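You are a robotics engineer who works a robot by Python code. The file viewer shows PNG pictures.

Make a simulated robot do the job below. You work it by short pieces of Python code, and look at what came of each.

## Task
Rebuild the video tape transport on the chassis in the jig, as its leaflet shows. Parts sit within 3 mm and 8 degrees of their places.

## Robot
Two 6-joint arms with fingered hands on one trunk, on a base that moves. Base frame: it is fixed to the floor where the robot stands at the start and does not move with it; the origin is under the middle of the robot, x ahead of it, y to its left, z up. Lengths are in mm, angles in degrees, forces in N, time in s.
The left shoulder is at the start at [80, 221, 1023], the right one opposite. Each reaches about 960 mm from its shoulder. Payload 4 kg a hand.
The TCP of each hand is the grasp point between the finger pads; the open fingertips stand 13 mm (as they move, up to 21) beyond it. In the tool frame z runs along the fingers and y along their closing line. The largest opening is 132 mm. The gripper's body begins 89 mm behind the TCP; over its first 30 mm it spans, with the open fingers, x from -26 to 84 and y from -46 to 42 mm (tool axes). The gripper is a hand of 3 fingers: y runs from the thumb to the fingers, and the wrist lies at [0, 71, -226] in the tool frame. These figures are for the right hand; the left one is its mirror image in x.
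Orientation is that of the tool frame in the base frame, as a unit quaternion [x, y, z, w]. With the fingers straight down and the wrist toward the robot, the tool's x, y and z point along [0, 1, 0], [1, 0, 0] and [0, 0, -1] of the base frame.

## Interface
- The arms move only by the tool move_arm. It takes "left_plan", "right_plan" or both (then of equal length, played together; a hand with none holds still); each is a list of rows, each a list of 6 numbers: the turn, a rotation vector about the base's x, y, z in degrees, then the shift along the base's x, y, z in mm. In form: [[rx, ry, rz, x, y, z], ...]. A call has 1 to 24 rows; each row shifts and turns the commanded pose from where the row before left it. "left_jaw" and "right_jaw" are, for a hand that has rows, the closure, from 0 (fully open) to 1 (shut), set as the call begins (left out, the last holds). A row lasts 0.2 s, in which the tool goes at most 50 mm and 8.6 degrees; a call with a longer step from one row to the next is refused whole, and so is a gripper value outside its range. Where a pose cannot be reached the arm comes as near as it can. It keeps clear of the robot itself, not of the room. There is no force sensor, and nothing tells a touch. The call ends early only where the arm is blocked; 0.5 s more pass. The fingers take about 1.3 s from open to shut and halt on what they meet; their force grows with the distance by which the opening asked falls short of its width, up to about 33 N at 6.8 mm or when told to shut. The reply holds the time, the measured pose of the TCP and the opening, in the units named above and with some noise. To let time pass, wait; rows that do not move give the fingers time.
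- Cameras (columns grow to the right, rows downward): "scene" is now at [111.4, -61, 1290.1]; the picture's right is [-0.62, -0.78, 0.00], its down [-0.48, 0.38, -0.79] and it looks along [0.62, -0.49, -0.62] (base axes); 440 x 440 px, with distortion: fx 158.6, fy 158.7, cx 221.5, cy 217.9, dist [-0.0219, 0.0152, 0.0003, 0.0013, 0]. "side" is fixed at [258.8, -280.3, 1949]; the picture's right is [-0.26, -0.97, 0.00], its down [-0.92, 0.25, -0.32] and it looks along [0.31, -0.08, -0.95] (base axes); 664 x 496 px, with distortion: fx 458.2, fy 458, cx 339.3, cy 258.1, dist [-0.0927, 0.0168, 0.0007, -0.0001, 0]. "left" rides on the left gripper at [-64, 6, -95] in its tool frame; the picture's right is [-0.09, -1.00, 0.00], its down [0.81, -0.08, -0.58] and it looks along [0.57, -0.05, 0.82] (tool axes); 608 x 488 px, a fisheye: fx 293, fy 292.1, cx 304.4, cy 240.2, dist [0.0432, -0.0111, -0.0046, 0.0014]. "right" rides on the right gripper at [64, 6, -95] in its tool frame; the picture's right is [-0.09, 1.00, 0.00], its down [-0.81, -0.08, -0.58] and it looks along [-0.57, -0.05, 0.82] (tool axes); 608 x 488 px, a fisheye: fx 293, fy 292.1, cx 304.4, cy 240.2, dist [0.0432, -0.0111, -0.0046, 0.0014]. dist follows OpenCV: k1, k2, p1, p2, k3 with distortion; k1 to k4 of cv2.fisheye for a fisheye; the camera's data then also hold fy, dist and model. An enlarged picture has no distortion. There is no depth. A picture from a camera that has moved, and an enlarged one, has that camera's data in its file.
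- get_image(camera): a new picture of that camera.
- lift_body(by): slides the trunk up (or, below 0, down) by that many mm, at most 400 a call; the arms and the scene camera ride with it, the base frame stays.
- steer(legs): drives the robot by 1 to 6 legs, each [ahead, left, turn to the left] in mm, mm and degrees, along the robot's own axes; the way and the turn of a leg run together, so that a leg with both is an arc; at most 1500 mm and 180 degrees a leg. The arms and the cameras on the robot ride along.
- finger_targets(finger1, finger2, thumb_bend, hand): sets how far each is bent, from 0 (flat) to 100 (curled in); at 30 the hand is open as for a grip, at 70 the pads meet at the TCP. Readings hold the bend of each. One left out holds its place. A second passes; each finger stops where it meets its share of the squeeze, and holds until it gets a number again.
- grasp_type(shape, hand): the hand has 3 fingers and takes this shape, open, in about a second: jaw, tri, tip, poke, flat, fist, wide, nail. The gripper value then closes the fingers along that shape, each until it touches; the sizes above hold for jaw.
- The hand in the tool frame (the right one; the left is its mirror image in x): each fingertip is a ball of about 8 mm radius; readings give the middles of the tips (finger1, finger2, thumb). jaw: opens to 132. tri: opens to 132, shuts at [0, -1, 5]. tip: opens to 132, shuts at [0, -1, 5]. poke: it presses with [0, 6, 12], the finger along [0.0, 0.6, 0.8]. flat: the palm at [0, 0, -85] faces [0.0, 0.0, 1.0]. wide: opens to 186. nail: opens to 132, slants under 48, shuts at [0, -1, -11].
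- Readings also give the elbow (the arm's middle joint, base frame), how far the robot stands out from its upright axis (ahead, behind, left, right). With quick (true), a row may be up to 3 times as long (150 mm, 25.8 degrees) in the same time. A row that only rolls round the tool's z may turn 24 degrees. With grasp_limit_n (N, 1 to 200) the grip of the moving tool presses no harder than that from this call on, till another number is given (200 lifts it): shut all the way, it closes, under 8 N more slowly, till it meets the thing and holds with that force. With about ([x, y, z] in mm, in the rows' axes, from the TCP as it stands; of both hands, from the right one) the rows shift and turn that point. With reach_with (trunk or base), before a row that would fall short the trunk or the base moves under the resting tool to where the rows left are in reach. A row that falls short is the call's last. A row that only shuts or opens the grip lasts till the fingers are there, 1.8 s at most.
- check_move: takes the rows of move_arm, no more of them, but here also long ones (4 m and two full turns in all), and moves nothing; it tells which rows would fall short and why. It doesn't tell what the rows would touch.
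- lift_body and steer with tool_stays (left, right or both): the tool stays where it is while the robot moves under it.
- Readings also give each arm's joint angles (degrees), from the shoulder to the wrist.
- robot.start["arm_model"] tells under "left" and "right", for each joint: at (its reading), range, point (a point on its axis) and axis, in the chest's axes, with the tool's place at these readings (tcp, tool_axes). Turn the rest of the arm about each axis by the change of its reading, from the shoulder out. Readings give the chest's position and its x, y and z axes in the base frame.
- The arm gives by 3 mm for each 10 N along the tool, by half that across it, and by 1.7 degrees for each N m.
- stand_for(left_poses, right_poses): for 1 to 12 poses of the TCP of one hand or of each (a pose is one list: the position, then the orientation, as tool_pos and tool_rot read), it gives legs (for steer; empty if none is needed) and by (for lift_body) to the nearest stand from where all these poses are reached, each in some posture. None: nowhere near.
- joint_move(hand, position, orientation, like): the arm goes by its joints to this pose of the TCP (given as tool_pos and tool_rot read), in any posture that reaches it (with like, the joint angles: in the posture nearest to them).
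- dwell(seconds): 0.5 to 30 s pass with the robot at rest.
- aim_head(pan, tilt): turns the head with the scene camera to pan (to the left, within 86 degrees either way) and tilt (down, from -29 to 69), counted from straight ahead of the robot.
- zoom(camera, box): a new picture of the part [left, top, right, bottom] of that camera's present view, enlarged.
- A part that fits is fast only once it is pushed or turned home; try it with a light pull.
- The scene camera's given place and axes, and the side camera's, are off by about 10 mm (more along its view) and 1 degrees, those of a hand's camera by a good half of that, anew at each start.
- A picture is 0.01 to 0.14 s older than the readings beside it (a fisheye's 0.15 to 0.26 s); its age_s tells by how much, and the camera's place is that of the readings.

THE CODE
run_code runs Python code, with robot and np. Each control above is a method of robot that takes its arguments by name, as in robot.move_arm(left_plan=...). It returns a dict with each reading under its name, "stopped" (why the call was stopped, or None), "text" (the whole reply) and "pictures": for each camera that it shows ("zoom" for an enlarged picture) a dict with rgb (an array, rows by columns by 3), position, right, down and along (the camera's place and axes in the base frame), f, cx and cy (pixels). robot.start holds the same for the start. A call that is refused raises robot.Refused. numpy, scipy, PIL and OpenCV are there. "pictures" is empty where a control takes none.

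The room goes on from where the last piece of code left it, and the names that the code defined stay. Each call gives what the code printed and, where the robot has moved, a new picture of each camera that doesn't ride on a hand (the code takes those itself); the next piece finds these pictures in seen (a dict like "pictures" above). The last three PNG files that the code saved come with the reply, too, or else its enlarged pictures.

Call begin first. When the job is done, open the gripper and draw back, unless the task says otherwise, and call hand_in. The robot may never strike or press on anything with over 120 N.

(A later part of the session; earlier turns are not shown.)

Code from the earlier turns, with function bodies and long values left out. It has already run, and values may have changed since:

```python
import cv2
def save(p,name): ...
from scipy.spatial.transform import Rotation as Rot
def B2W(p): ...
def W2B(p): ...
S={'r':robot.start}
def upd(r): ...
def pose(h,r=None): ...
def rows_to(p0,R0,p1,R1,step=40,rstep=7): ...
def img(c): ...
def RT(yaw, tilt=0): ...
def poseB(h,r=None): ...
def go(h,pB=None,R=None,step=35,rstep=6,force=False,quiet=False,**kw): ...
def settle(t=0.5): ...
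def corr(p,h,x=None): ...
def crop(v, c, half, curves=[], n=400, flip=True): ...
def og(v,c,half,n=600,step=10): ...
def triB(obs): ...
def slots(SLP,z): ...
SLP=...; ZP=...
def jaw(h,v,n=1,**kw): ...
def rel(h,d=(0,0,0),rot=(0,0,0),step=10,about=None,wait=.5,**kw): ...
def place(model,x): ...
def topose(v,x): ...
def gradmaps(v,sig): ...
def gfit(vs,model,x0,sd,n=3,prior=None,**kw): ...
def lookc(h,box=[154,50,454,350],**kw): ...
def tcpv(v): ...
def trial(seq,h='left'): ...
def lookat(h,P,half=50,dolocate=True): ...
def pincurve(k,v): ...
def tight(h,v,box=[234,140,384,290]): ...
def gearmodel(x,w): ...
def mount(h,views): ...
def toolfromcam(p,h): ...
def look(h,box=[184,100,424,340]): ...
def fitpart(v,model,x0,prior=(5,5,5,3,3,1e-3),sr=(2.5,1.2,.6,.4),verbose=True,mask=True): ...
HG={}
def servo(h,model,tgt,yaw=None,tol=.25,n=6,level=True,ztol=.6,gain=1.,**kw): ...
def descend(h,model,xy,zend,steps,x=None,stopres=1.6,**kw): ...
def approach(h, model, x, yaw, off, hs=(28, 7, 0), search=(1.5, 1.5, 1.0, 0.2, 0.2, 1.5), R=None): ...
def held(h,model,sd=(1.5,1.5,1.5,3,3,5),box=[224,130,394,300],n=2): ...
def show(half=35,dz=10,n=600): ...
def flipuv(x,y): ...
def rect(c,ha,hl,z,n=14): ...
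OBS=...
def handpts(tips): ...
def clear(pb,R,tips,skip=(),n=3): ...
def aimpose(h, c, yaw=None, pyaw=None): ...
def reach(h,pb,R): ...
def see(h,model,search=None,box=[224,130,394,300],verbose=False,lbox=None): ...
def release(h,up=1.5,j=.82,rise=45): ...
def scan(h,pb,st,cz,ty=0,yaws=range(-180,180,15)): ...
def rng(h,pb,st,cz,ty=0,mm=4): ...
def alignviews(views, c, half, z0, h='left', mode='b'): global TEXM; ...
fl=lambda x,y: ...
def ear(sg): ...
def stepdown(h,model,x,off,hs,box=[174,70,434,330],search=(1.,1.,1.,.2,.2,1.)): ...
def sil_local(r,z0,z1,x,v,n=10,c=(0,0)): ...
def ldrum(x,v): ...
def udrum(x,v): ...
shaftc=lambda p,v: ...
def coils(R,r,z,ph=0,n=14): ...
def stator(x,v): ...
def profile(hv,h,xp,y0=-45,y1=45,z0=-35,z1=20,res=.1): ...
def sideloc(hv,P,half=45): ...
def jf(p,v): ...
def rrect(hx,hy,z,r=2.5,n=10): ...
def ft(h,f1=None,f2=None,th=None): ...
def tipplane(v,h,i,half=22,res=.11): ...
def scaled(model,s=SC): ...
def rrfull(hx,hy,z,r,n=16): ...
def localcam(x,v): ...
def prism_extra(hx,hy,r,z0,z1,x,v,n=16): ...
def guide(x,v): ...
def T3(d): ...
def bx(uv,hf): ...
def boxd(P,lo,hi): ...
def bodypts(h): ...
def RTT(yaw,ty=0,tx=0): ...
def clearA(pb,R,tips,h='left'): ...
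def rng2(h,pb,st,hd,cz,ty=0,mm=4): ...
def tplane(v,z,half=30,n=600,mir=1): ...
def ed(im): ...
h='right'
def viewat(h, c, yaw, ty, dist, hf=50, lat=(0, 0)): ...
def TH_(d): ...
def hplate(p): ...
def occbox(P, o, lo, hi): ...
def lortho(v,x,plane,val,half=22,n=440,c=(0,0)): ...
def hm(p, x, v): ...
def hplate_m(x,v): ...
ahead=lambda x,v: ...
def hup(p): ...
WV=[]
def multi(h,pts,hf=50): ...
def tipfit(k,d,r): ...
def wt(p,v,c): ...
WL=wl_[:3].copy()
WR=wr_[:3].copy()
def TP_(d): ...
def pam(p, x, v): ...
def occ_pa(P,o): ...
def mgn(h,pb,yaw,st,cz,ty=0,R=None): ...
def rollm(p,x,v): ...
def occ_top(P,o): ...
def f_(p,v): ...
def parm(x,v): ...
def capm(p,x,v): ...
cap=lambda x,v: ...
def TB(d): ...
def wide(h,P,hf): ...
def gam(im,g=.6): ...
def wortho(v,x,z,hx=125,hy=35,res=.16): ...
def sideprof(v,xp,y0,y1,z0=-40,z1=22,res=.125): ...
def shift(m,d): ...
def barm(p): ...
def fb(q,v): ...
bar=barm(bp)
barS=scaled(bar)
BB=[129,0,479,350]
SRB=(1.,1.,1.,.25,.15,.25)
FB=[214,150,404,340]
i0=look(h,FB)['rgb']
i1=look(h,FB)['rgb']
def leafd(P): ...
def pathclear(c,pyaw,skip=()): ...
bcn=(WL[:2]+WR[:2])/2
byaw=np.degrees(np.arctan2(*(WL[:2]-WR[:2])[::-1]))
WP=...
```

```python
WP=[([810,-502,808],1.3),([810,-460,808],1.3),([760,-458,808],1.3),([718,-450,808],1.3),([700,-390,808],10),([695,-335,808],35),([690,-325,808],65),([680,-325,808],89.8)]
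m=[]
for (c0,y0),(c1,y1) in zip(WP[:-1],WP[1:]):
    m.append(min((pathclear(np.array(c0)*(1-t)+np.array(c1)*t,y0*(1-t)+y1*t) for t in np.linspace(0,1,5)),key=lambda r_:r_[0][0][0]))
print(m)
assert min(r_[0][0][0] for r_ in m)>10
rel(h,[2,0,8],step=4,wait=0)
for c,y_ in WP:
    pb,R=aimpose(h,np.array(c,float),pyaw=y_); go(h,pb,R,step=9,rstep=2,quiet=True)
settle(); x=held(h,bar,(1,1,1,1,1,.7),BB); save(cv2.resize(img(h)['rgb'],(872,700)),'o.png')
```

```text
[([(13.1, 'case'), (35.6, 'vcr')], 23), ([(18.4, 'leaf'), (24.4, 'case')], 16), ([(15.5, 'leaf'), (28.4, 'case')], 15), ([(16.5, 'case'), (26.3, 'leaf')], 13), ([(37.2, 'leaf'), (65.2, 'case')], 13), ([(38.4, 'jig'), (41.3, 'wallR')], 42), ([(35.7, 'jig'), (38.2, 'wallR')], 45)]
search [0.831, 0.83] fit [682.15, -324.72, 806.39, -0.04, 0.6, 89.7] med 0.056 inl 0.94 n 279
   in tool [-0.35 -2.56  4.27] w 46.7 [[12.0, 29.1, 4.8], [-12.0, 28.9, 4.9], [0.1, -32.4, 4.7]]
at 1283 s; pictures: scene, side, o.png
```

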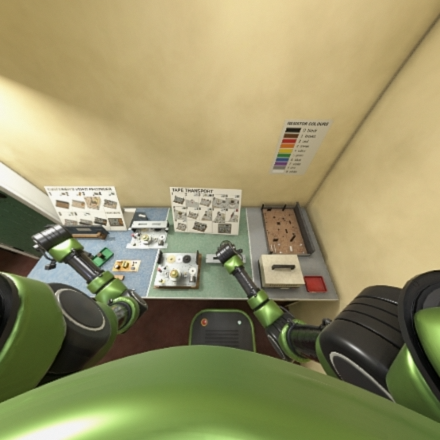

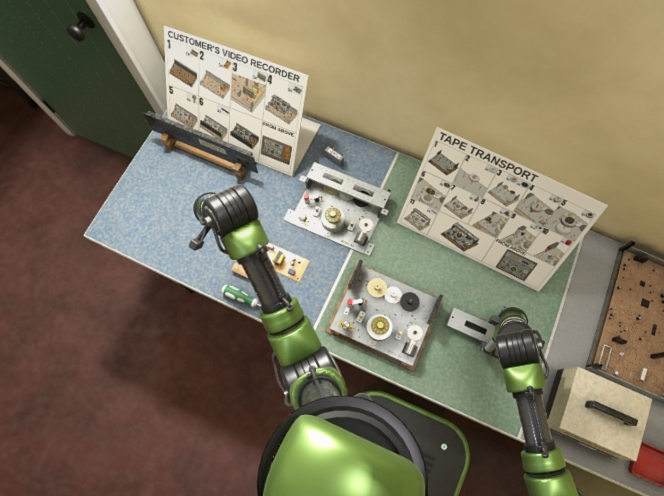

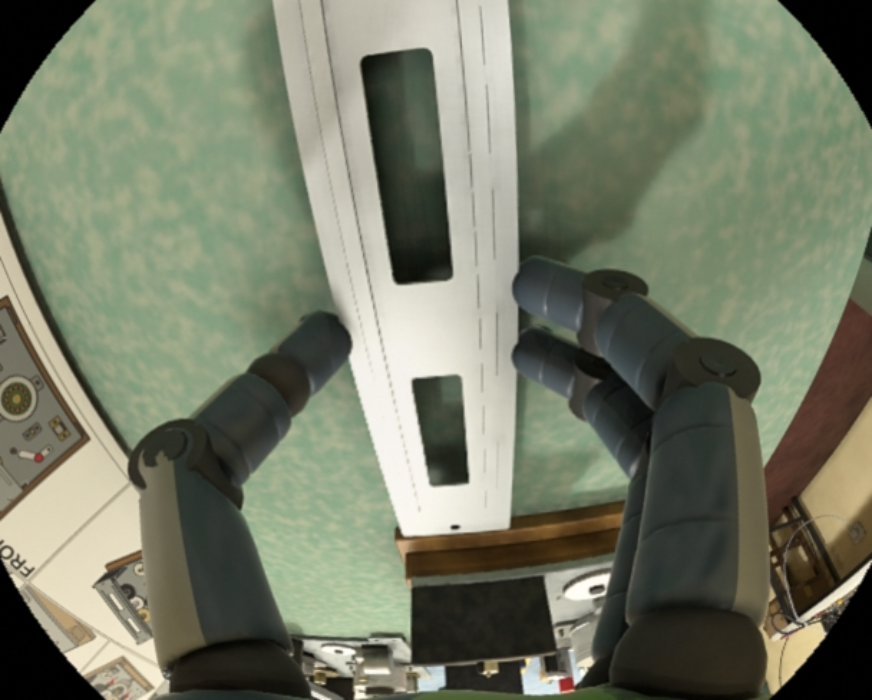

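```python
rel(h,[-3,3,86],step=8); x=held(h,bar,(1,1,1,1,1,.7),BB); assert HG[h][0][2]<5 and x[2]>886
pb,R=aimpose(h,np.r_[bcn,892],pyaw=byaw); go(h,pb,R,step=10,rstep=2); settle()
S['inl']=0; x=see(h,barS,search=(.7,.7,.7,.7,.5,.4),box=BB,verbose=True,lbox=[104,0,584,480])
v=S['last'][0]; P_,T_=slots(SLP,ZP); save(crop(v,np.r_[bcn-[30,0],ZP],170,[(P_,T_),S['last'][3]],n=1000),'o.png')
```

```text
search [0.023, 0.022] fit [676.45, -321.99, 894.04, -3.42, 0.48, 89.86] med 0.094 inl 0.67 n 61
   in tool [-0.49  0.43  3.58] w 0.3 [[12.3, 5.8, 5.5], [-11.9, 5.8, 6.0], [0.4, -8.9, 4.0]]
right at [678.6 -58.2 894.7] yaw 179.7 tilt 3.5 w 0.3 mg 27
loc [0.01, 0.0, 0.09, -0.81, -0.18, -1.69] slots 6 med 0.080
search [0.003, 0.003] fit [679.28, -58.61, 890.3, -1.13, -0.09, 90.09] med 0.111 inl 0.62 n 55
part [679.28, -58.61, 890.3, -1.13, -0.09, 90.09] slip [1.01, -0.38, 0.34] 0.9 deg inl 0.09 slots 6 w 0.3
at 1293 s; pictures: scene, side, o.png
```

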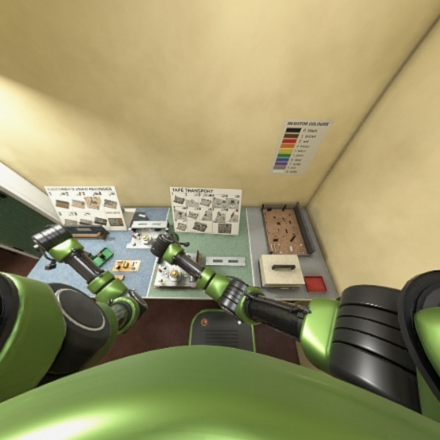

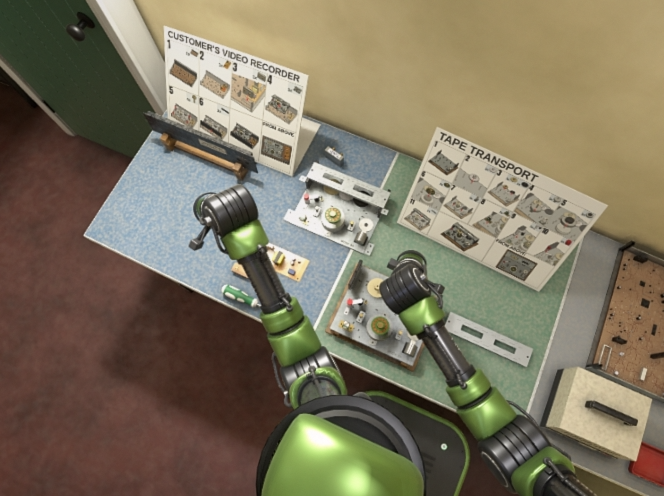

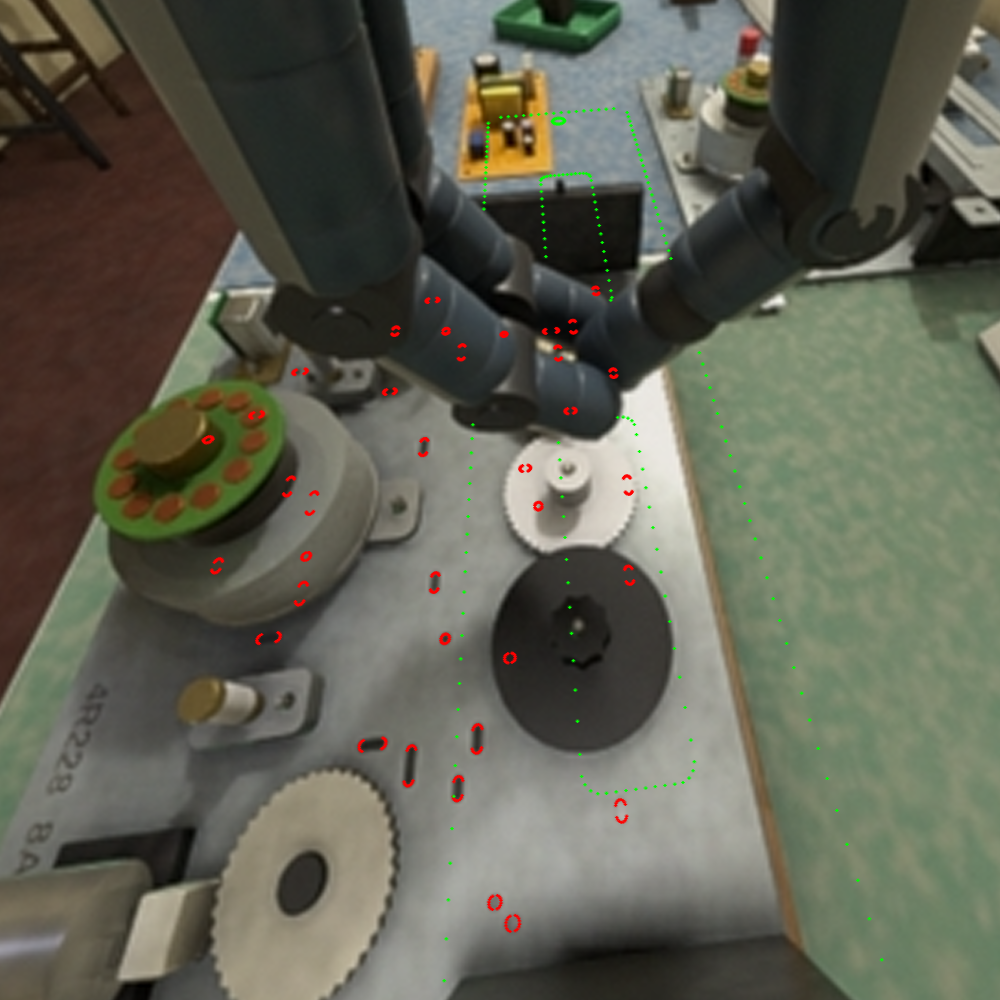

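```python
jaw(h,.3); go(h,[680,-150,930],RT(178)); go(h,[680,-260,900],RT(178)); settle()
vb=look(h,[104,0,504,400]); save(vb['rgb'],'b0.png')
p=corr(img(h),h); save(p['rgb'],'b1.png')
j1=wide(h,[690,-178,800],70); go(h,[640,-290,880],RT(185,-12)); settle(); j2=wide(h,[690,-178,800],70)
save(np.hstack([j1['rgb'],j2['rgb']]),'j.png')
```

```text
right at [ 680.1 -150.8  930. ] yaw 178.1 tilt 0.3 w 90.6 mg 33
right at [ 677.3 -259.3  902.5] yaw 178.3 tilt 0.3 w 90.6 mg 34
right at [ 643.6 -290.4  877.5] yaw -175.3 tilt 12.1 w 90.6 mg 27
at 1299 s; pictures: scene, side, b0.png, b1.png, j.png
```

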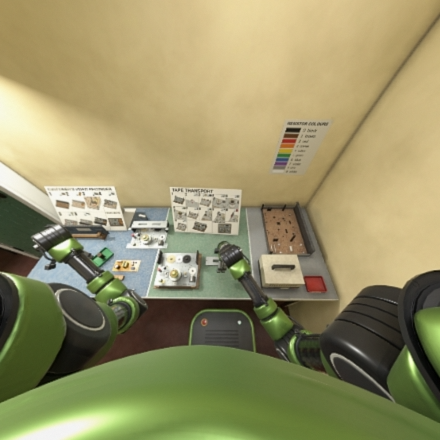

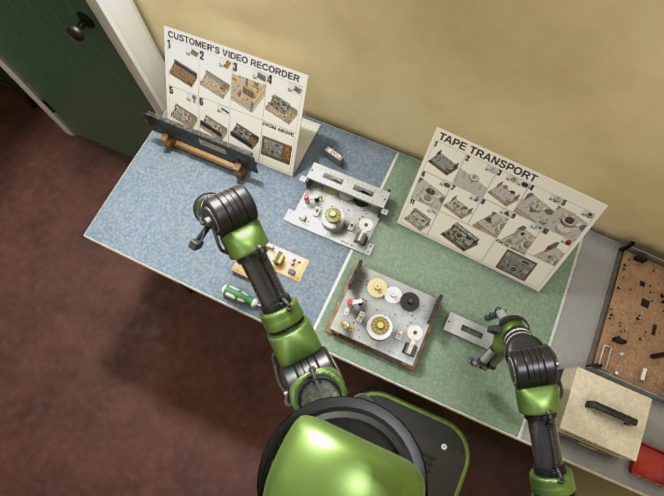

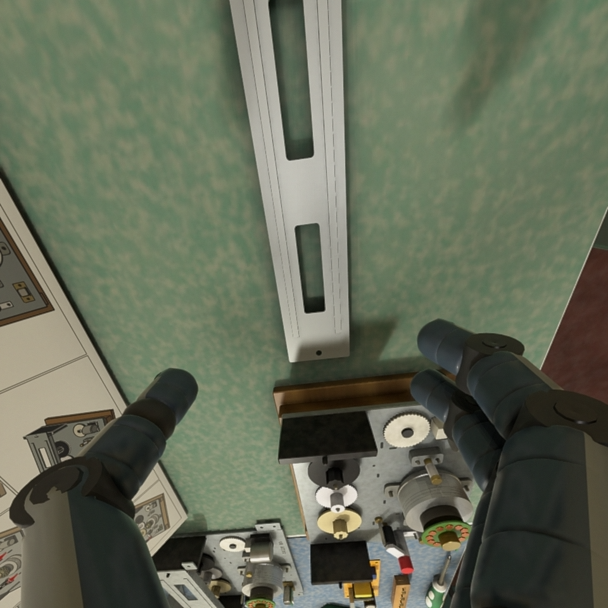

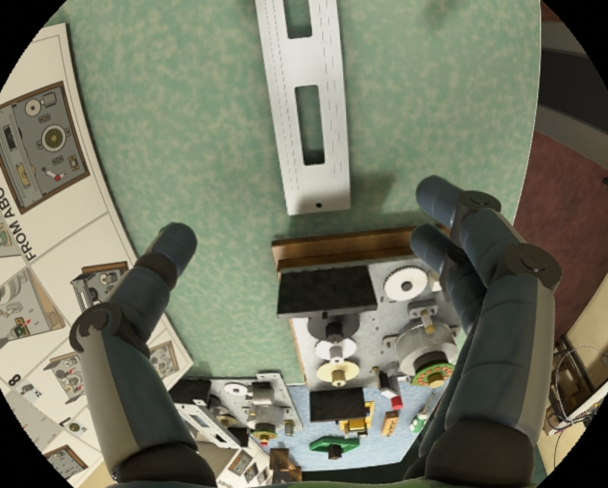

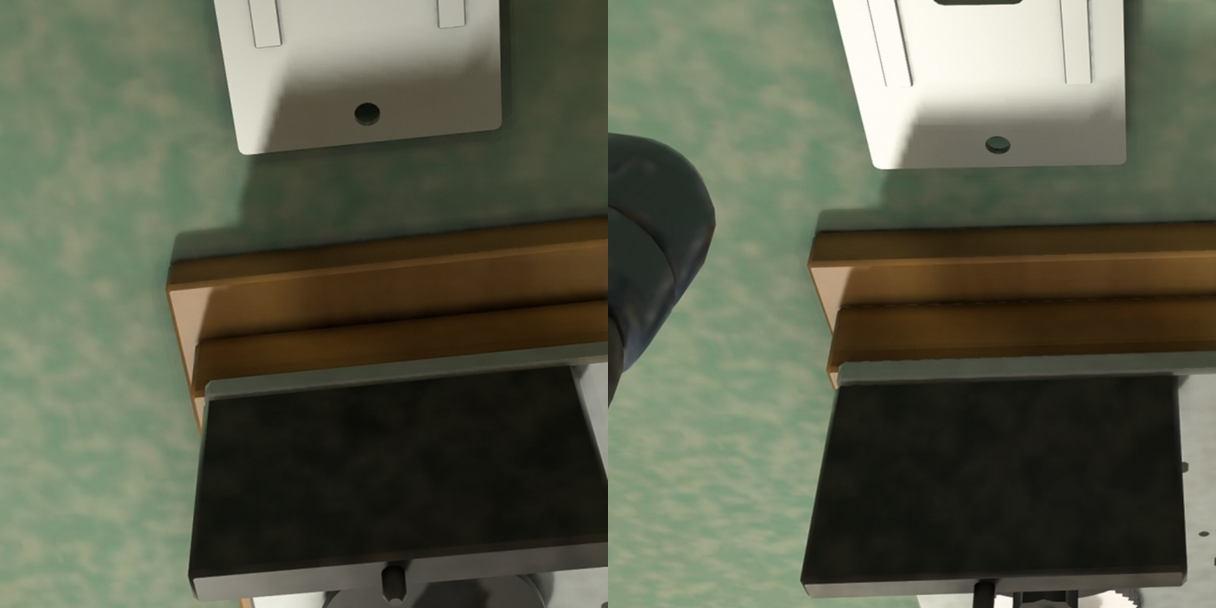

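```python
for nm,u1,u2 in (('base top corner',(168,290),(201,265)),('base bottom',(172,262),(205,236)),('rail bottom',(200,340),(232,306)),('rail top',(193,398),(221,370)),('plate corner',(207,396),(231,379)),('bar hole',(367,114),(389,145))):
    X,e=triB([(j1,np.array(u1,float)),(j2,np.array(u2,float))]); print(nm,X.round(1),np.round(e,1))
x,cu=gfit(vb,bar,np.array([678,-322,791.6,0,0,89]),(5,5,1,.3,.3,2),n=4); xb2=x.copy()
save(np.hstack([crop(vb,x[:3],130,[cu],n=700),og(WV[4]['w'],[700,-175,790],35,n=700,step=5)]),'o.png')
print(rng('left',[678,-235,800],(232,-301),1442),rng('right',[678,-335,800],(232,-301),1442))
```

```text
base top corner [ 718.5 -176.4  789.1] [0.3 0.3]
base bottom [ 717.6 -179.5  783.5] [0.2 0.2]
rail bottom [ 713.9 -163.8  791. ] [0.2 0.2]
rail top [ 714.6 -161.3  806.7] [0.4 0.4]
plate corner [ 710.3 -166.8  813. ] [0.4 0.4]
bar hole [ 673.1 -212.9  790.6] [0.4 0.4]
search [0.754, 0.754, 0.754, 0.754] fit [671.88, -321.98, 791.84, -0.1, 0.03, 89.08] med 0.083 inl 0.95 n 261
[(-270, -215), (-195, -85)] [(90, 195), (215, 265)]
at 1299 s; pictures: o.png
```

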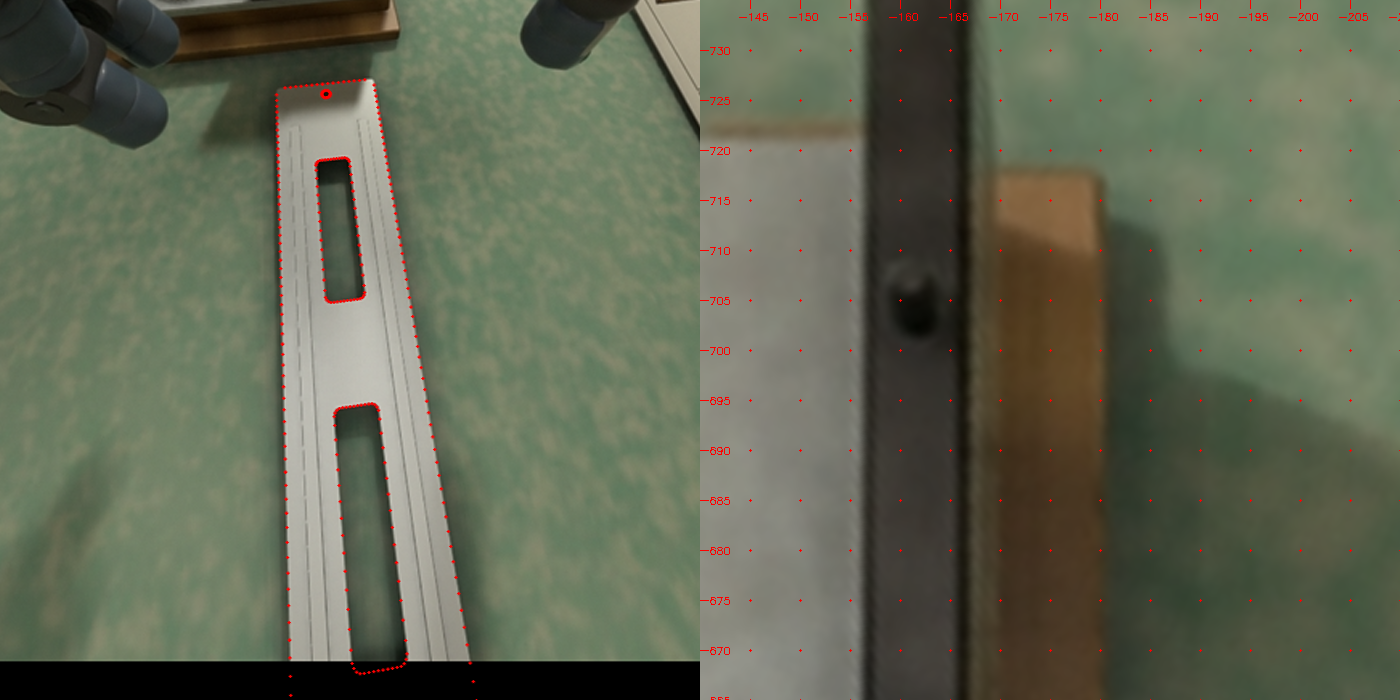

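```python
def barpt(x,p): return place((np.atleast_2d(np.array(p,float)),np.zeros((1,3))),x)[0][0]
go(h,[670,-430,900],RT(179,-12))
upd(robot.grasp_type(shape='jaw',hand='left')); jaw('left',.5,grasp_limit_n=7)
go('left',[640,60,1000],-135); go('left',[670,-150,990],-170); go('left',[673,-224,900],-181); settle()
def chk(h,pb,R):
    p0,R0=pose(h); rows=rows_to(p0,R0,B2W(pb),R,10,3); return robot.check_move(**{h+'_plan':rows})['text'],len(rows)
for ty in (-12,0):
    print(chk('right',[672,-300,900],RT(179,ty)))
```

```text
right at [ 669.1 -427.1  901.2] yaw 178.9 tilt 11.7 w 90.6 mg 6
left at [ 640.2   61.2 1000.8] yaw -135.1 tilt 0.0 w 66.0 mg 12
left at [ 670.5 -149.8  991.3] yaw -169.9 tilt 0.2 w 66.0 mg 14
left at [ 671.2 -226.5  898.2] yaw 179.1 tilt 0.1 w 65.9 mg 15
('every row is in reach\nright fingertips at the last pose, as now bent (base frame): [[281.0, -633.0, 893.0], [296.0, -615.0, 898.0], [372.0, -696.0, 897.0]]', 13)
('right hand would fall short: row 13 (row 13: the arm would meet the other arm; short by 6.0 mm and 1.0 degrees; the last pose is in reach with the trunk moved by -50.0 mm; with reach_with the robot looks for a place from which the rows are in reach)\nright fingertips at the last pose, as now bent (base frame): [[280.0, -634.0, 895.0], [295.0, -616.0, 895.0], [371.0, -696.0, 897.0]]', 13)
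at 1310 s; pictures: scene, side
```

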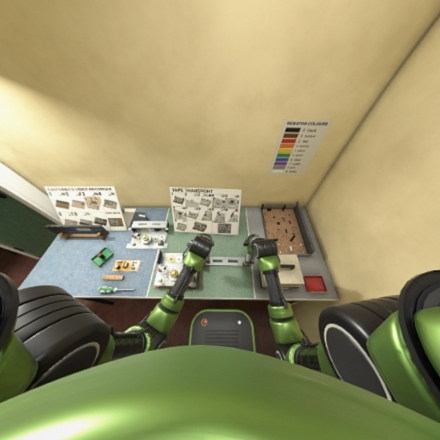

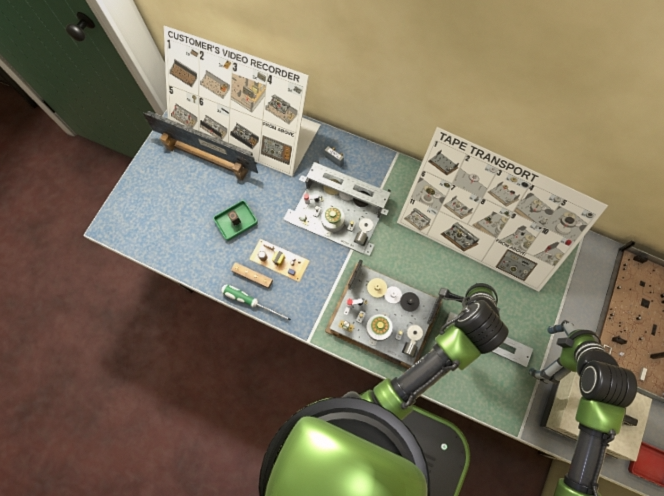

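```python
hL='left'; RLb=Rot.from_rotvec(B2W(np.radians([0,.7,0])))*RT(xb2[5]+90-360); offLb=np.array([96,-.3,4.8]); BBL=[144,60,464,380]
print('thumb z minus finger z',W2B(RLb.apply([0,-33,4]))[2]-W2B(RLb.apply([0,33,5]))[2])
pb=xb2[:3]-W2B(RLb.apply(offLb)); print(pb,clear(pb,RLb,S['r']['left_fingertips'],(),3),reach(hL,pb,RLb))
go(hL,pb+[0,0,45],RLb); settle()
v=look(hL,BBL); x,cu=gfit(v,bar,xb2,(2,2,1.,.3,.2,.4),n=2); S['last']=(v,v,x,cu)
x=stepdown(hL,bar,x,offLb,[18,4],box=BBL,search=SRB); print(S['r']['left_fingertips'],poseB(hL))
save(np.hstack([crop(S['last'][0],barpt(x,[60,0,0]),80,[S['last'][3]],n=700),cv2.resize(img(hL)['rgb'],(872,700))]),'o.png')
```

```text
thumb z minus finger z 0.19370730676249792
[ 673.18 -225.99  796.62] [(29.6, 'jig'), (32.1, 'wallR'), (34.4, 'plate')] (24, array([ -27.,   -8.,    0.,   97.,  -20.,  -54., -148.]))
left at [ 675.5 -225.9  842.8] yaw 179.1 tilt 0.7 w 65.9 mg 20
search [0.955, 0.955] fit [671.05, -323.35, 792.85, -0.23, 0.03, 89.22] med 0.108 inl 0.79 n 338
search [0.894] fit [671.05, -322.0, 792.4, -0.02, 0.09, 89.14] med 0.107 inl 0.72 n 307
   in tool [97.59 -0.94 22.52]
search [0.804] fit [669.96, -321.47, 792.86, -0.23, -0.16, 89.17] med 0.101 inl 0.70 n 282
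   in tool [96.52 -0.88  8.25]
[[-11.6, 40.6, 4.6], [12.0, 40.2, 5.3], [0.3, -41.3, 3.8]] (array([ 671.72, -226.64,  801.7 ]), np.float64(179.1442497776446), np.float64(0.6970159325496814))
at 1315 s; pictures: scene, side, o.png
```

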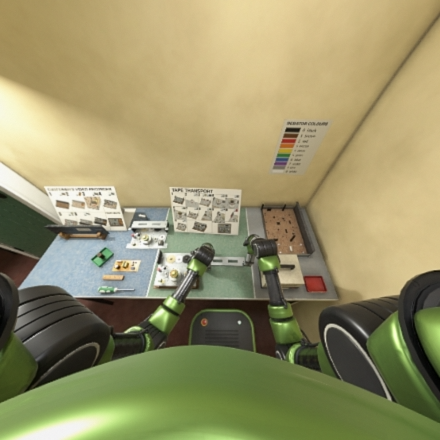

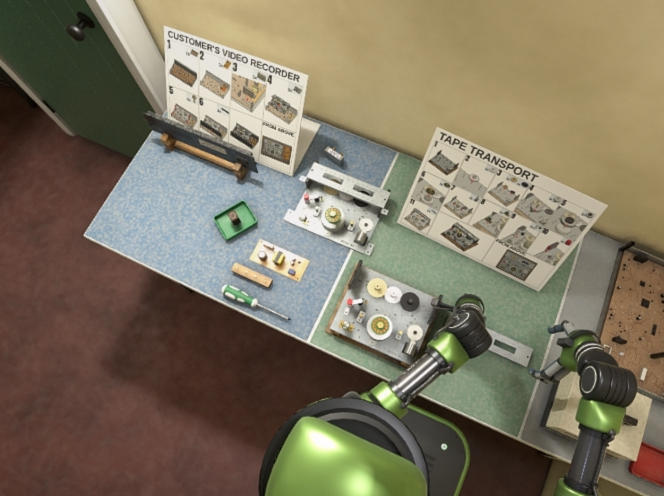

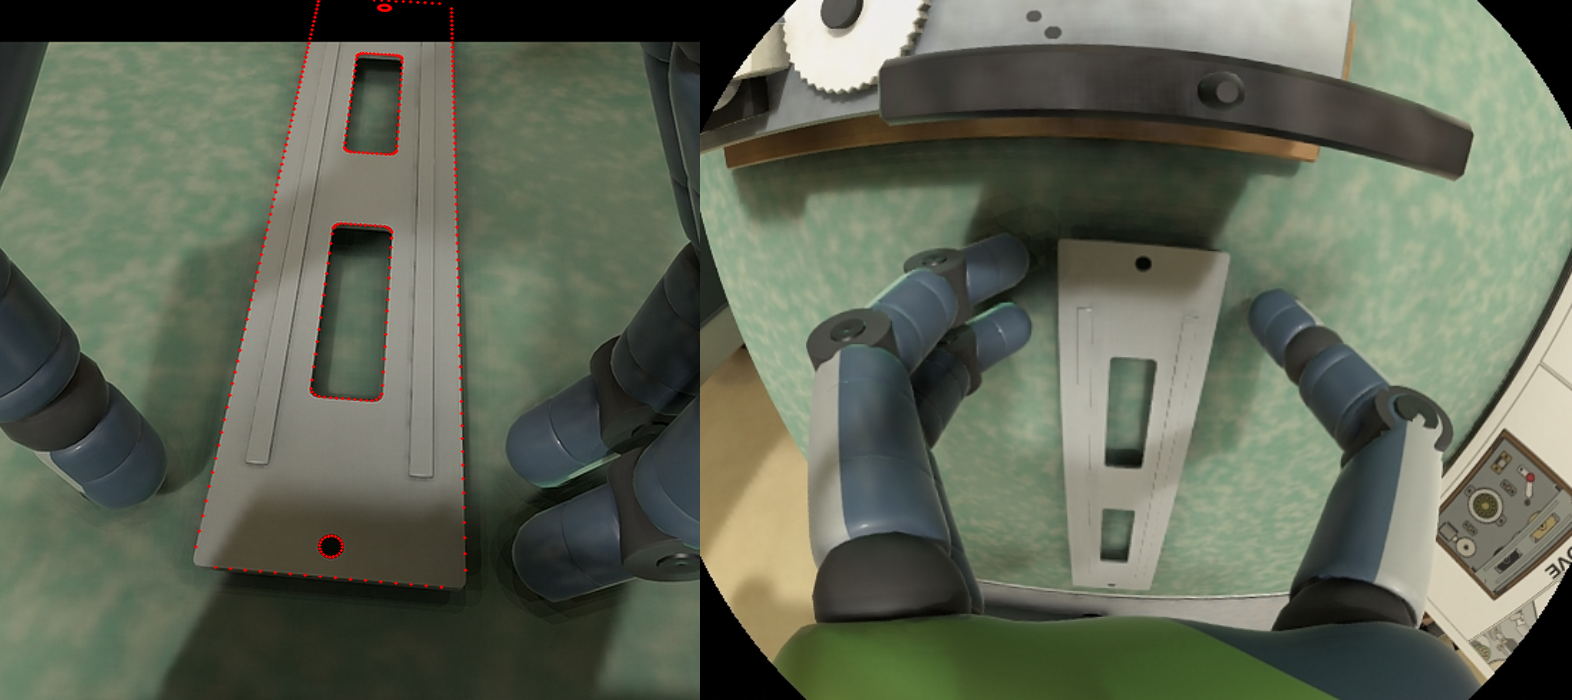

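```python
def gripz(hh,xg): return (HG[hh][0]+HG[hh][1].apply([xg,0,0]))
jaw(hL,.565); settle(.5); XG_=92.
def lookbar(hh,box,x,sd=SRB):
    v=look(hh,box); x,cu=gfit(v,bar,x,sd,n=1); HG[hh]=topose(v,x); S['last']=(v,v,x,cu); return x
for dz in (1.5,0):
    e=gripz(hL,XG_)-[0,-.3,4.6]; rel(hL,W2B(pose(hL)[1].apply(e))+[0,0,dz],step=3); x=lookbar(hL,BBL,x); print(gripz(hL,XG_).round(2))
for i in range(3):
    z0=gripz(hL,XG_)[2]; rel(hL,[0,0,-.8],step=1); x=lookbar(hL,BBL,x); print(gripz(hL,XG_).round(2))
    if z0-gripz(hL,XG_)[2]<.3: break
xL=x.copy()
# right hand
XR_=-6.; RRb=Rot.from_rotvec(B2W(np.radians([0,.8,0])))*RT(xb2[5]+90,-10); jaw(h,.52,grasp_limit_n=10)
pbR=barpt(xb2,[XR_,0,0]); pbR[2]=782+9.3+2.1; pbR=pbR-W2B(RRb.apply([0,0,5])); print(pbR,reach(h,pbR,RRb),[W2B(RRb.apply(t))[2]+pbR[2]-782 for t in ([12,33,5],[-12,33,5],[0,-33,4.2])])
go(h,pbR+[0,-30,70],RRb); print(chk(h,pbR,RRb)); go(h,pbR+[0,0,25],RRb,step=15); settle()
x=lookbar(h,BB,xb2,(2,2,1,.3,.2,.4)); print(gripz(h,XR_))
save(np.hstack([cv2.resize(img(h)['rgb'],(872,700)),cv2.resize(img(hL)['rgb'],(872,700))]),'o.png')
```

```text
search [0.806] fit [669.62, -321.24, 792.37, -0.06, 0.62, 89.18] med 0.108 inl 0.75 n 279
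[-0.19 -0.52  6.61]
search [0.788] fit [669.86, -322.81, 793.26, -0.11, 0.58, 89.14] med 0.094 inl 0.73 n 263
[-0.29 -0.68  4.05]
search [0.791] fit [670.43, -323.1, 793.72, -0.13, 0.58, 89.2] med 0.099 inl 0.72 n 260
[ 0.21 -0.73  3.6 ]
search [0.791] fit [670.27, -323.15, 793.64, -0.13, -0.58, 89.2] med 0.101 inl 0.68 n 261
[ 0.16 -0.    3.38]
[ 671.84 -328.85  798.32] (30, array([ -28.,   -8.,    0.,   97.,  -14.,  -51., -142.])) [np.float64(9.779767435998679), np.float64(13.941617619028989), np.float64(11.727108028991552)]
right at [ 671.5 -357.5  869.3] yaw 178.9 tilt 10.4 w 62.8 mg 11
('every row is in reach\nright fingertips at the last pose, as now bent (base frame): [[271.0, -665.0, 791.0], [286.0, -647.0, 795.0], [339.0, -708.0, 793.0]]', 8)
right at [ 673.  -331.4  822.2] yaw 179.0 tilt 9.9 w 62.8 mg 23
search [0.819] fit [672.06, -322.54, 792.73, 0.11, 0.0, 89.18] med 0.058 inl 0.92 n 290
[ 3.54  1.41 29.36]
at 1327 s; pictures: scene, side, o.png
```

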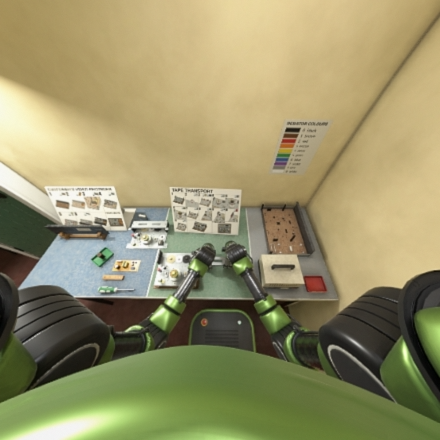

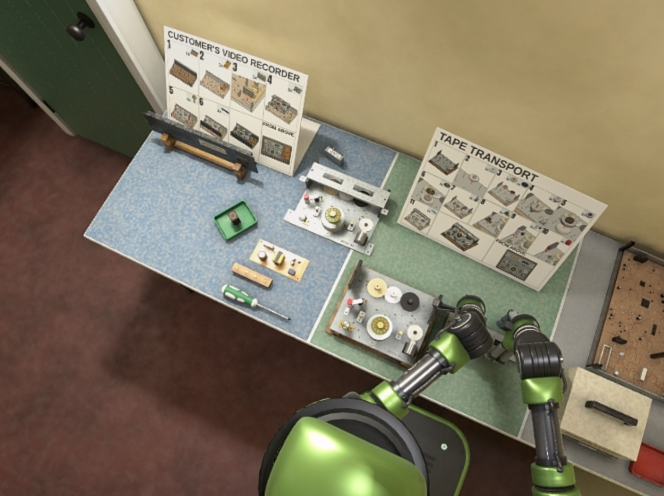

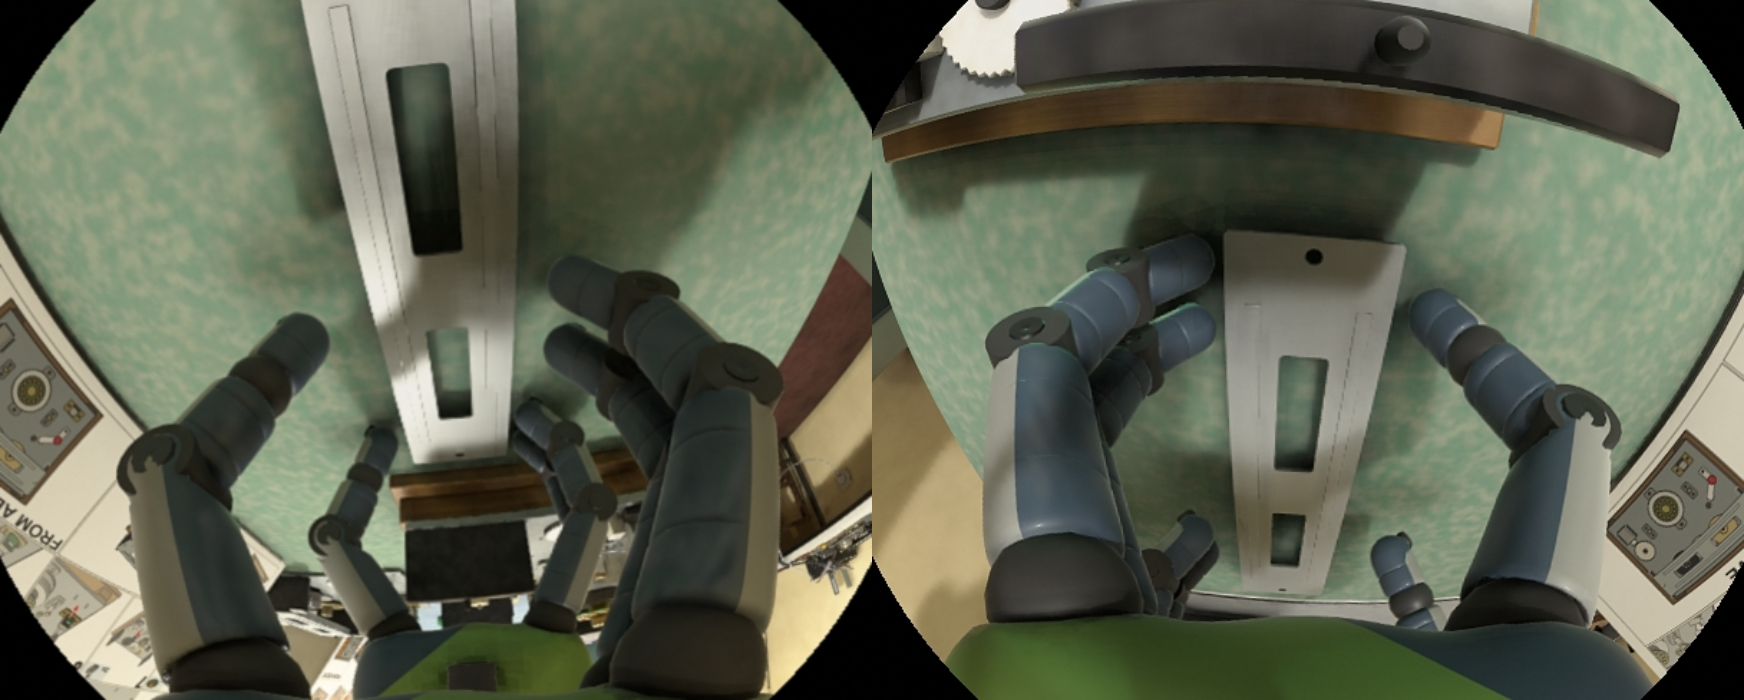

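```python
for dz in (6,0):
    e=gripz(h,XR_)-[.4,-.3,7.2]; rel(h,W2B(pose(h)[1].apply(e))+[0,0,dz],step=5); x=lookbar(h,BB,x); print(gripz(h,XR_).round(2))
rel(hL,[0,0,.4]); jaw(hL,1.,grasp_limit_n=7); settle(.5); print(S['r']['left_gripper_width'],S['r']['left_fingertips'])
x=lookbar(h,BB,x,(2,1,1,.3,.3,1)); print(gripz(h,XR_).round(2))
piv=barpt(x,[-100,0,-9.6]); tl_=poseB(hL)[0]
rows=[list(map(float,np.r_[B2W(np.array([.8,0,0])),0,0,0]))]*6
r=upd(robot.move_arm(left_plan=rows,about=[float(t) for t in B2W(piv-tl_)])); settle(.5); print(poseB(hL),S['r']['left_gripper_width'])
x0=x.copy(); x0[3]+=4.8; x0[2]+=8.3
x=lookbar(h,BB,x0,(1.5,1.5,2,1.5,1,1)); print(gripz(h,XR_).round(2))
save(np.hstack([crop(S['last'][0],x[:3],80,[S['last'][3]],n=700),cv2.resize(img(hL)['rgb'],(872,700))]),'o.png')
```

```text
search [0.797] fit [670.48, -321.5, 792.86, 0.08, -0.01, 89.23] med 0.060 inl 0.88 n 287
[ 1.9  -0.34 13.13]
search [0.777] fit [672.79, -323.13, 792.14, 0.09, -0.03, 89.16] med 0.049 inl 0.90 n 290
[ 0.86 -0.56  6.81]
45.5 [[-11.3, 29.9, 4.6], [12.2, 29.5, 5.5], [-0.6, -32.5, 4.0]]
search [0.777] fit [674.44, -323.14, 792.24, 0.07, -0.16, 88.3] med 0.073 inl 0.86 n 283
[ 0.77 -2.18  6.8 ]
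(array([ 672.86, -232.57,  811.2 ]), np.float64(178.95950201775406), np.float64(5.0908260711670215)) 45.4
search [0.779] fit [674.15, -325.6, 800.14, 4.61, -0.14, 88.32] med 0.060 inl 0.91 n 271
[ 1.84 -1.9  -0.92]
at 1334 s; pictures: scene, side, o.png
```

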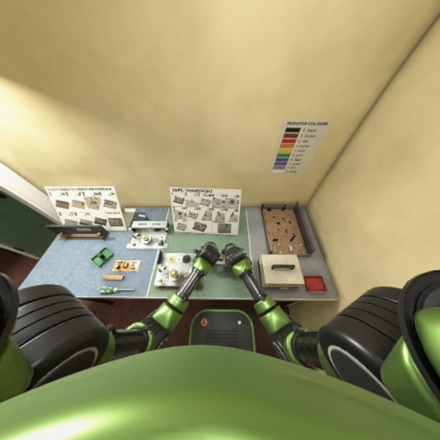

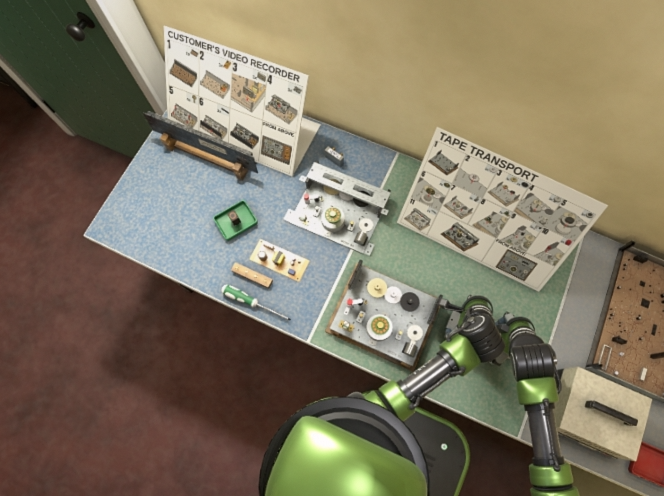

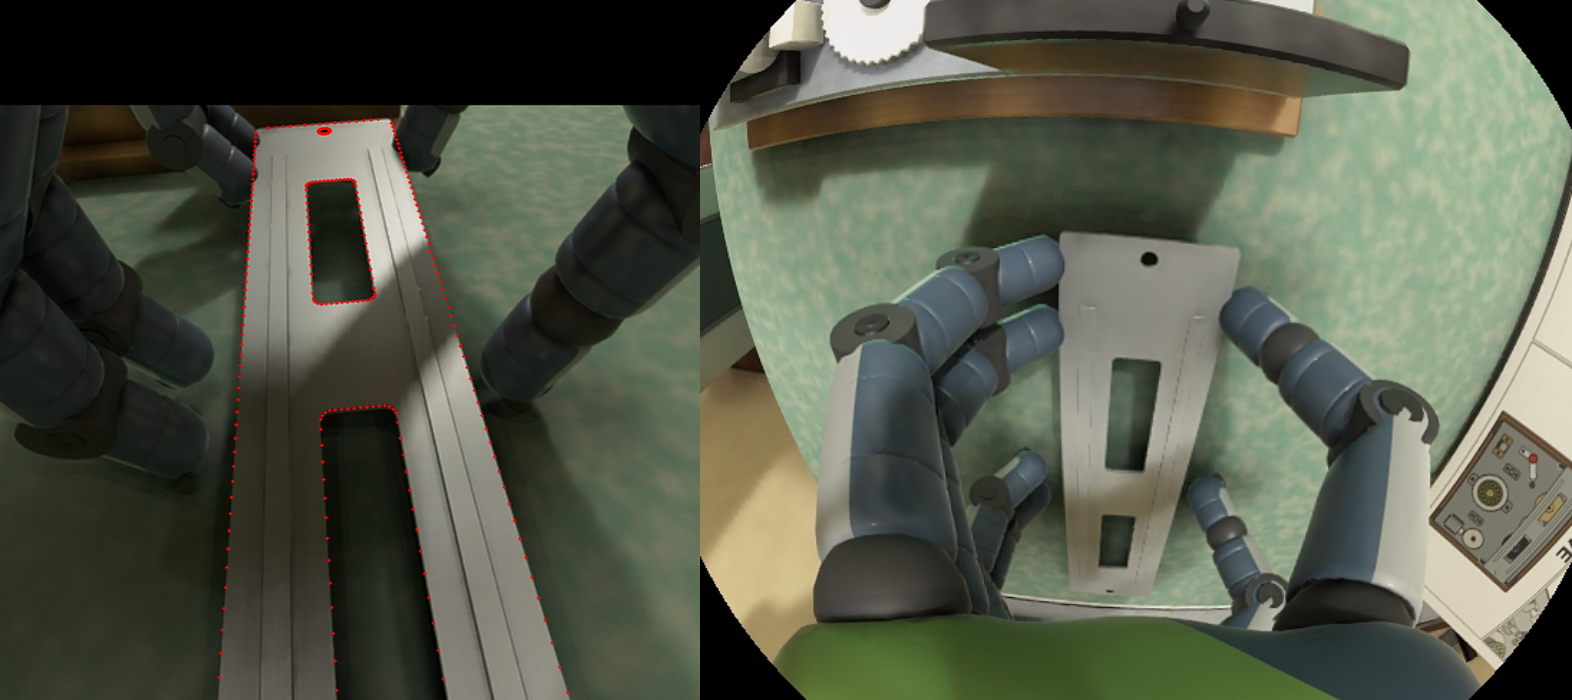

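```python
rel(h,[1.2,0,0],rot=[0,0,-.7],wait=0); jaw(h,1.,grasp_limit_n=8); settle(.5); x=lookbar(h,BB,x,(1,1,1,1,1,1)); print(gripz(h,XR_).round(2),S['r']['right_gripper_width'])
jaw(h,1.,grasp_limit_n=18); settle(.5); x=lookbar(h,BB,x,(1,1,1,1,1,1)); print(gripz(h,XR_).round(2),S['r']['right_gripper_width'],S['r']['right_fingertips'])
assert 38<S['r']['right_gripper_width']<52
jaw(hL,.5); settle(.5); x=lookbar(h,BB,x,(1,1,1,1.5,1,1)); print(gripz(h,XR_).round(2),S['r']['right_gripper_width'],HG[h][1].apply([0,0,1.]).round(3))
save(np.hstack([gam(look(h,FB)['rgb']),gam(look(hL,[234,330,394,470])['rgb'][:608]) if False else gam(cv2.resize(look(hL,[224,290,404,470])['rgb'],(608,608)))]),'o.png')
```

```text
search [0.784] fit [674.59, -324.91, 800.77, 4.79, -0.24, 88.31] med 0.051 inl 0.94 n 268
[ 1.64 -0.42 -1.57] 46.8
search [0.786] fit [674.37, -324.94, 800.83, 4.79, -0.61, 88.18] med 0.058 inl 0.93 n 265
[ 1.64 -0.19 -1.73] 45.6 [[11.2, 30.2, 5.4], [-11.4, 30.7, 5.3], [-0.2, -30.1, 2.8]]
search [0.82] fit [674.3, -325.0, 800.68, 4.55, -0.79, 88.23] med 0.053 inl 0.96 n 274
[ 1.62 -0.17 -1.72] 45.6 [-0.1   0.03 -0.99]
at 1340 s; pictures: scene, side, o.png
```

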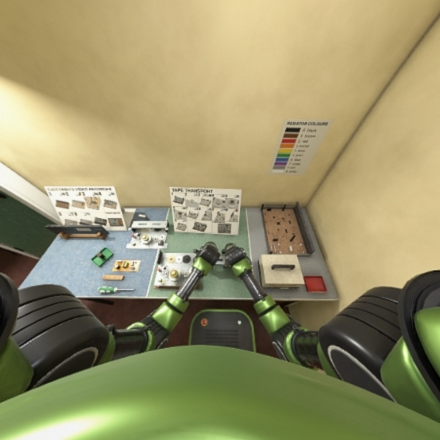

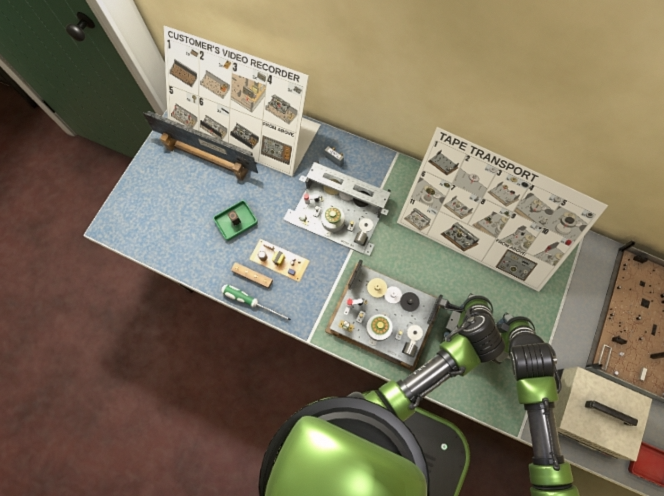

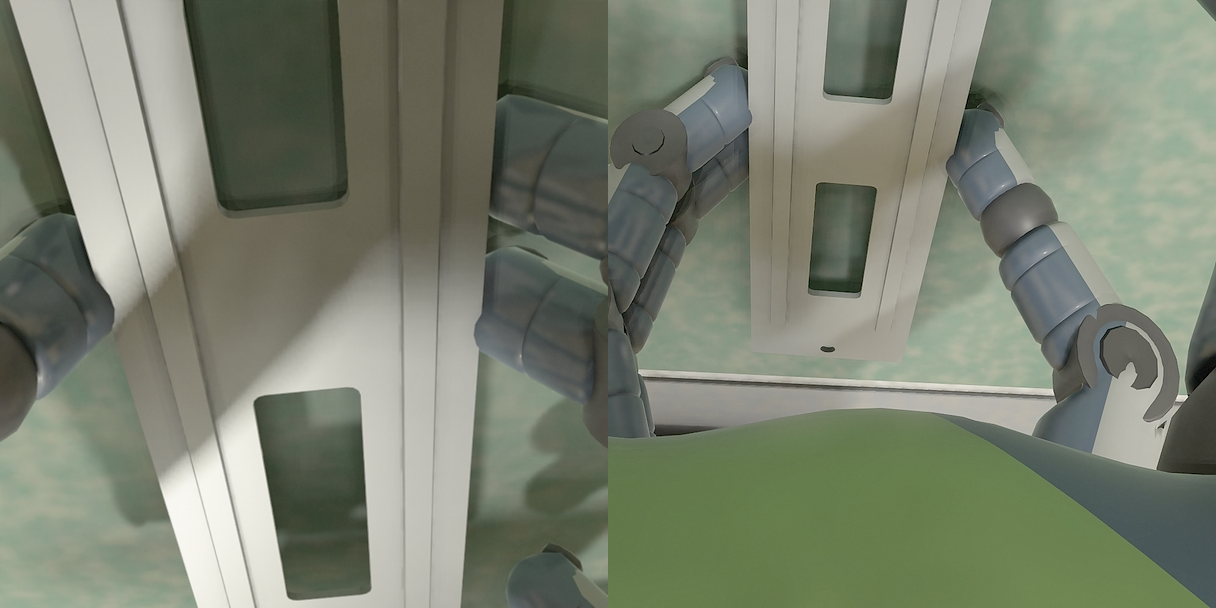

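```python
rel(hL,[0,10,60],step=12,wait=0); go(hL,[670,-180,960],-178); go(hL,[660,-40,1000],-155); go(hL,[640,190,1000],-115)
def hb(sd=(1,1,1,1,1,.7)):
    x=held(h,bar,sd,BB); w=S['r']['right_gripper_width']; print('   up in tool',HG[h][1].apply([0,0,1.]).round(3)); assert 40<w<50,'lost'; return x
rel(h,[0,0,8],step=3); x=hb()
pb,R=aimpose(h,[675,-325,803],pyaw=89.8); go(h,pb,R,step=5,rstep=1.5); settle(); x=hb()
for i in range(2): rel(h,[0,0,12],step=12,wait=0); rel(h,[0,0,-12],step=12,wait=0); rel(h,[0,-20,0],step=20,wait=0); rel(h,[0,20,0],step=20,wait=0)
settle(6); x=hb()
```

```text
left at [ 671.2 -179.4  959.8] yaw -177.9 tilt 0.1 w 65.7 mg 12
left at [ 656.9  -42.8 1000.2] yaw -154.9 tilt 0.1 w 65.7 mg 11
left at [641.2 192.6 997.7] yaw -115.1 tilt 0.2 w 65.7 mg 12
search [0.831, 0.83] fit [673.19, -322.42, 809.43, 4.42, -0.5, 88.27] med 0.057 inl 0.95 n 286
   in tool [-4.35 -0.29 -1.17] w 45.6 [[11.2, 30.2, 5.4], [-11.4, 30.7, 5.3], [-0.2, -30.1, 2.8]]
   up in tool [-0.1   0.02 -0.99]
right at [ 675.3 -328.7  801.4] yaw 179.9 tilt 5.6 w 45.6 mg 30
search [0.831, 0.831] fit [675.73, -324.46, 803.25, 0.03, -0.39, 89.88] med 0.052 inl 0.95 n 285
   in tool [-4.36 -0.27 -1.16] w 45.6 [[11.2, 30.2, 5.4], [-11.4, 30.7, 5.3], [-0.2, -30.1, 2.8]]
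   up in tool [-0.1   0.03 -0.99]
search [0.821, 0.821] fit [676.59, -327.4, 802.95, -0.11, 1.14, 90.03] med 0.057 inl 0.93 n 287
   in tool [-4.37 -1.55 -1.15] w 45.6 [[12.5, 30.2, 5.0], [-11.7, 30.4, 5.3], [-0.1, -31.5, 4.2]]
   up in tool [-0.1  -0.   -0.99]
at 1363 s; pictures: scene, side, 2494_zoom.png, 2497_zoom.png, 2507_zoom.png
```

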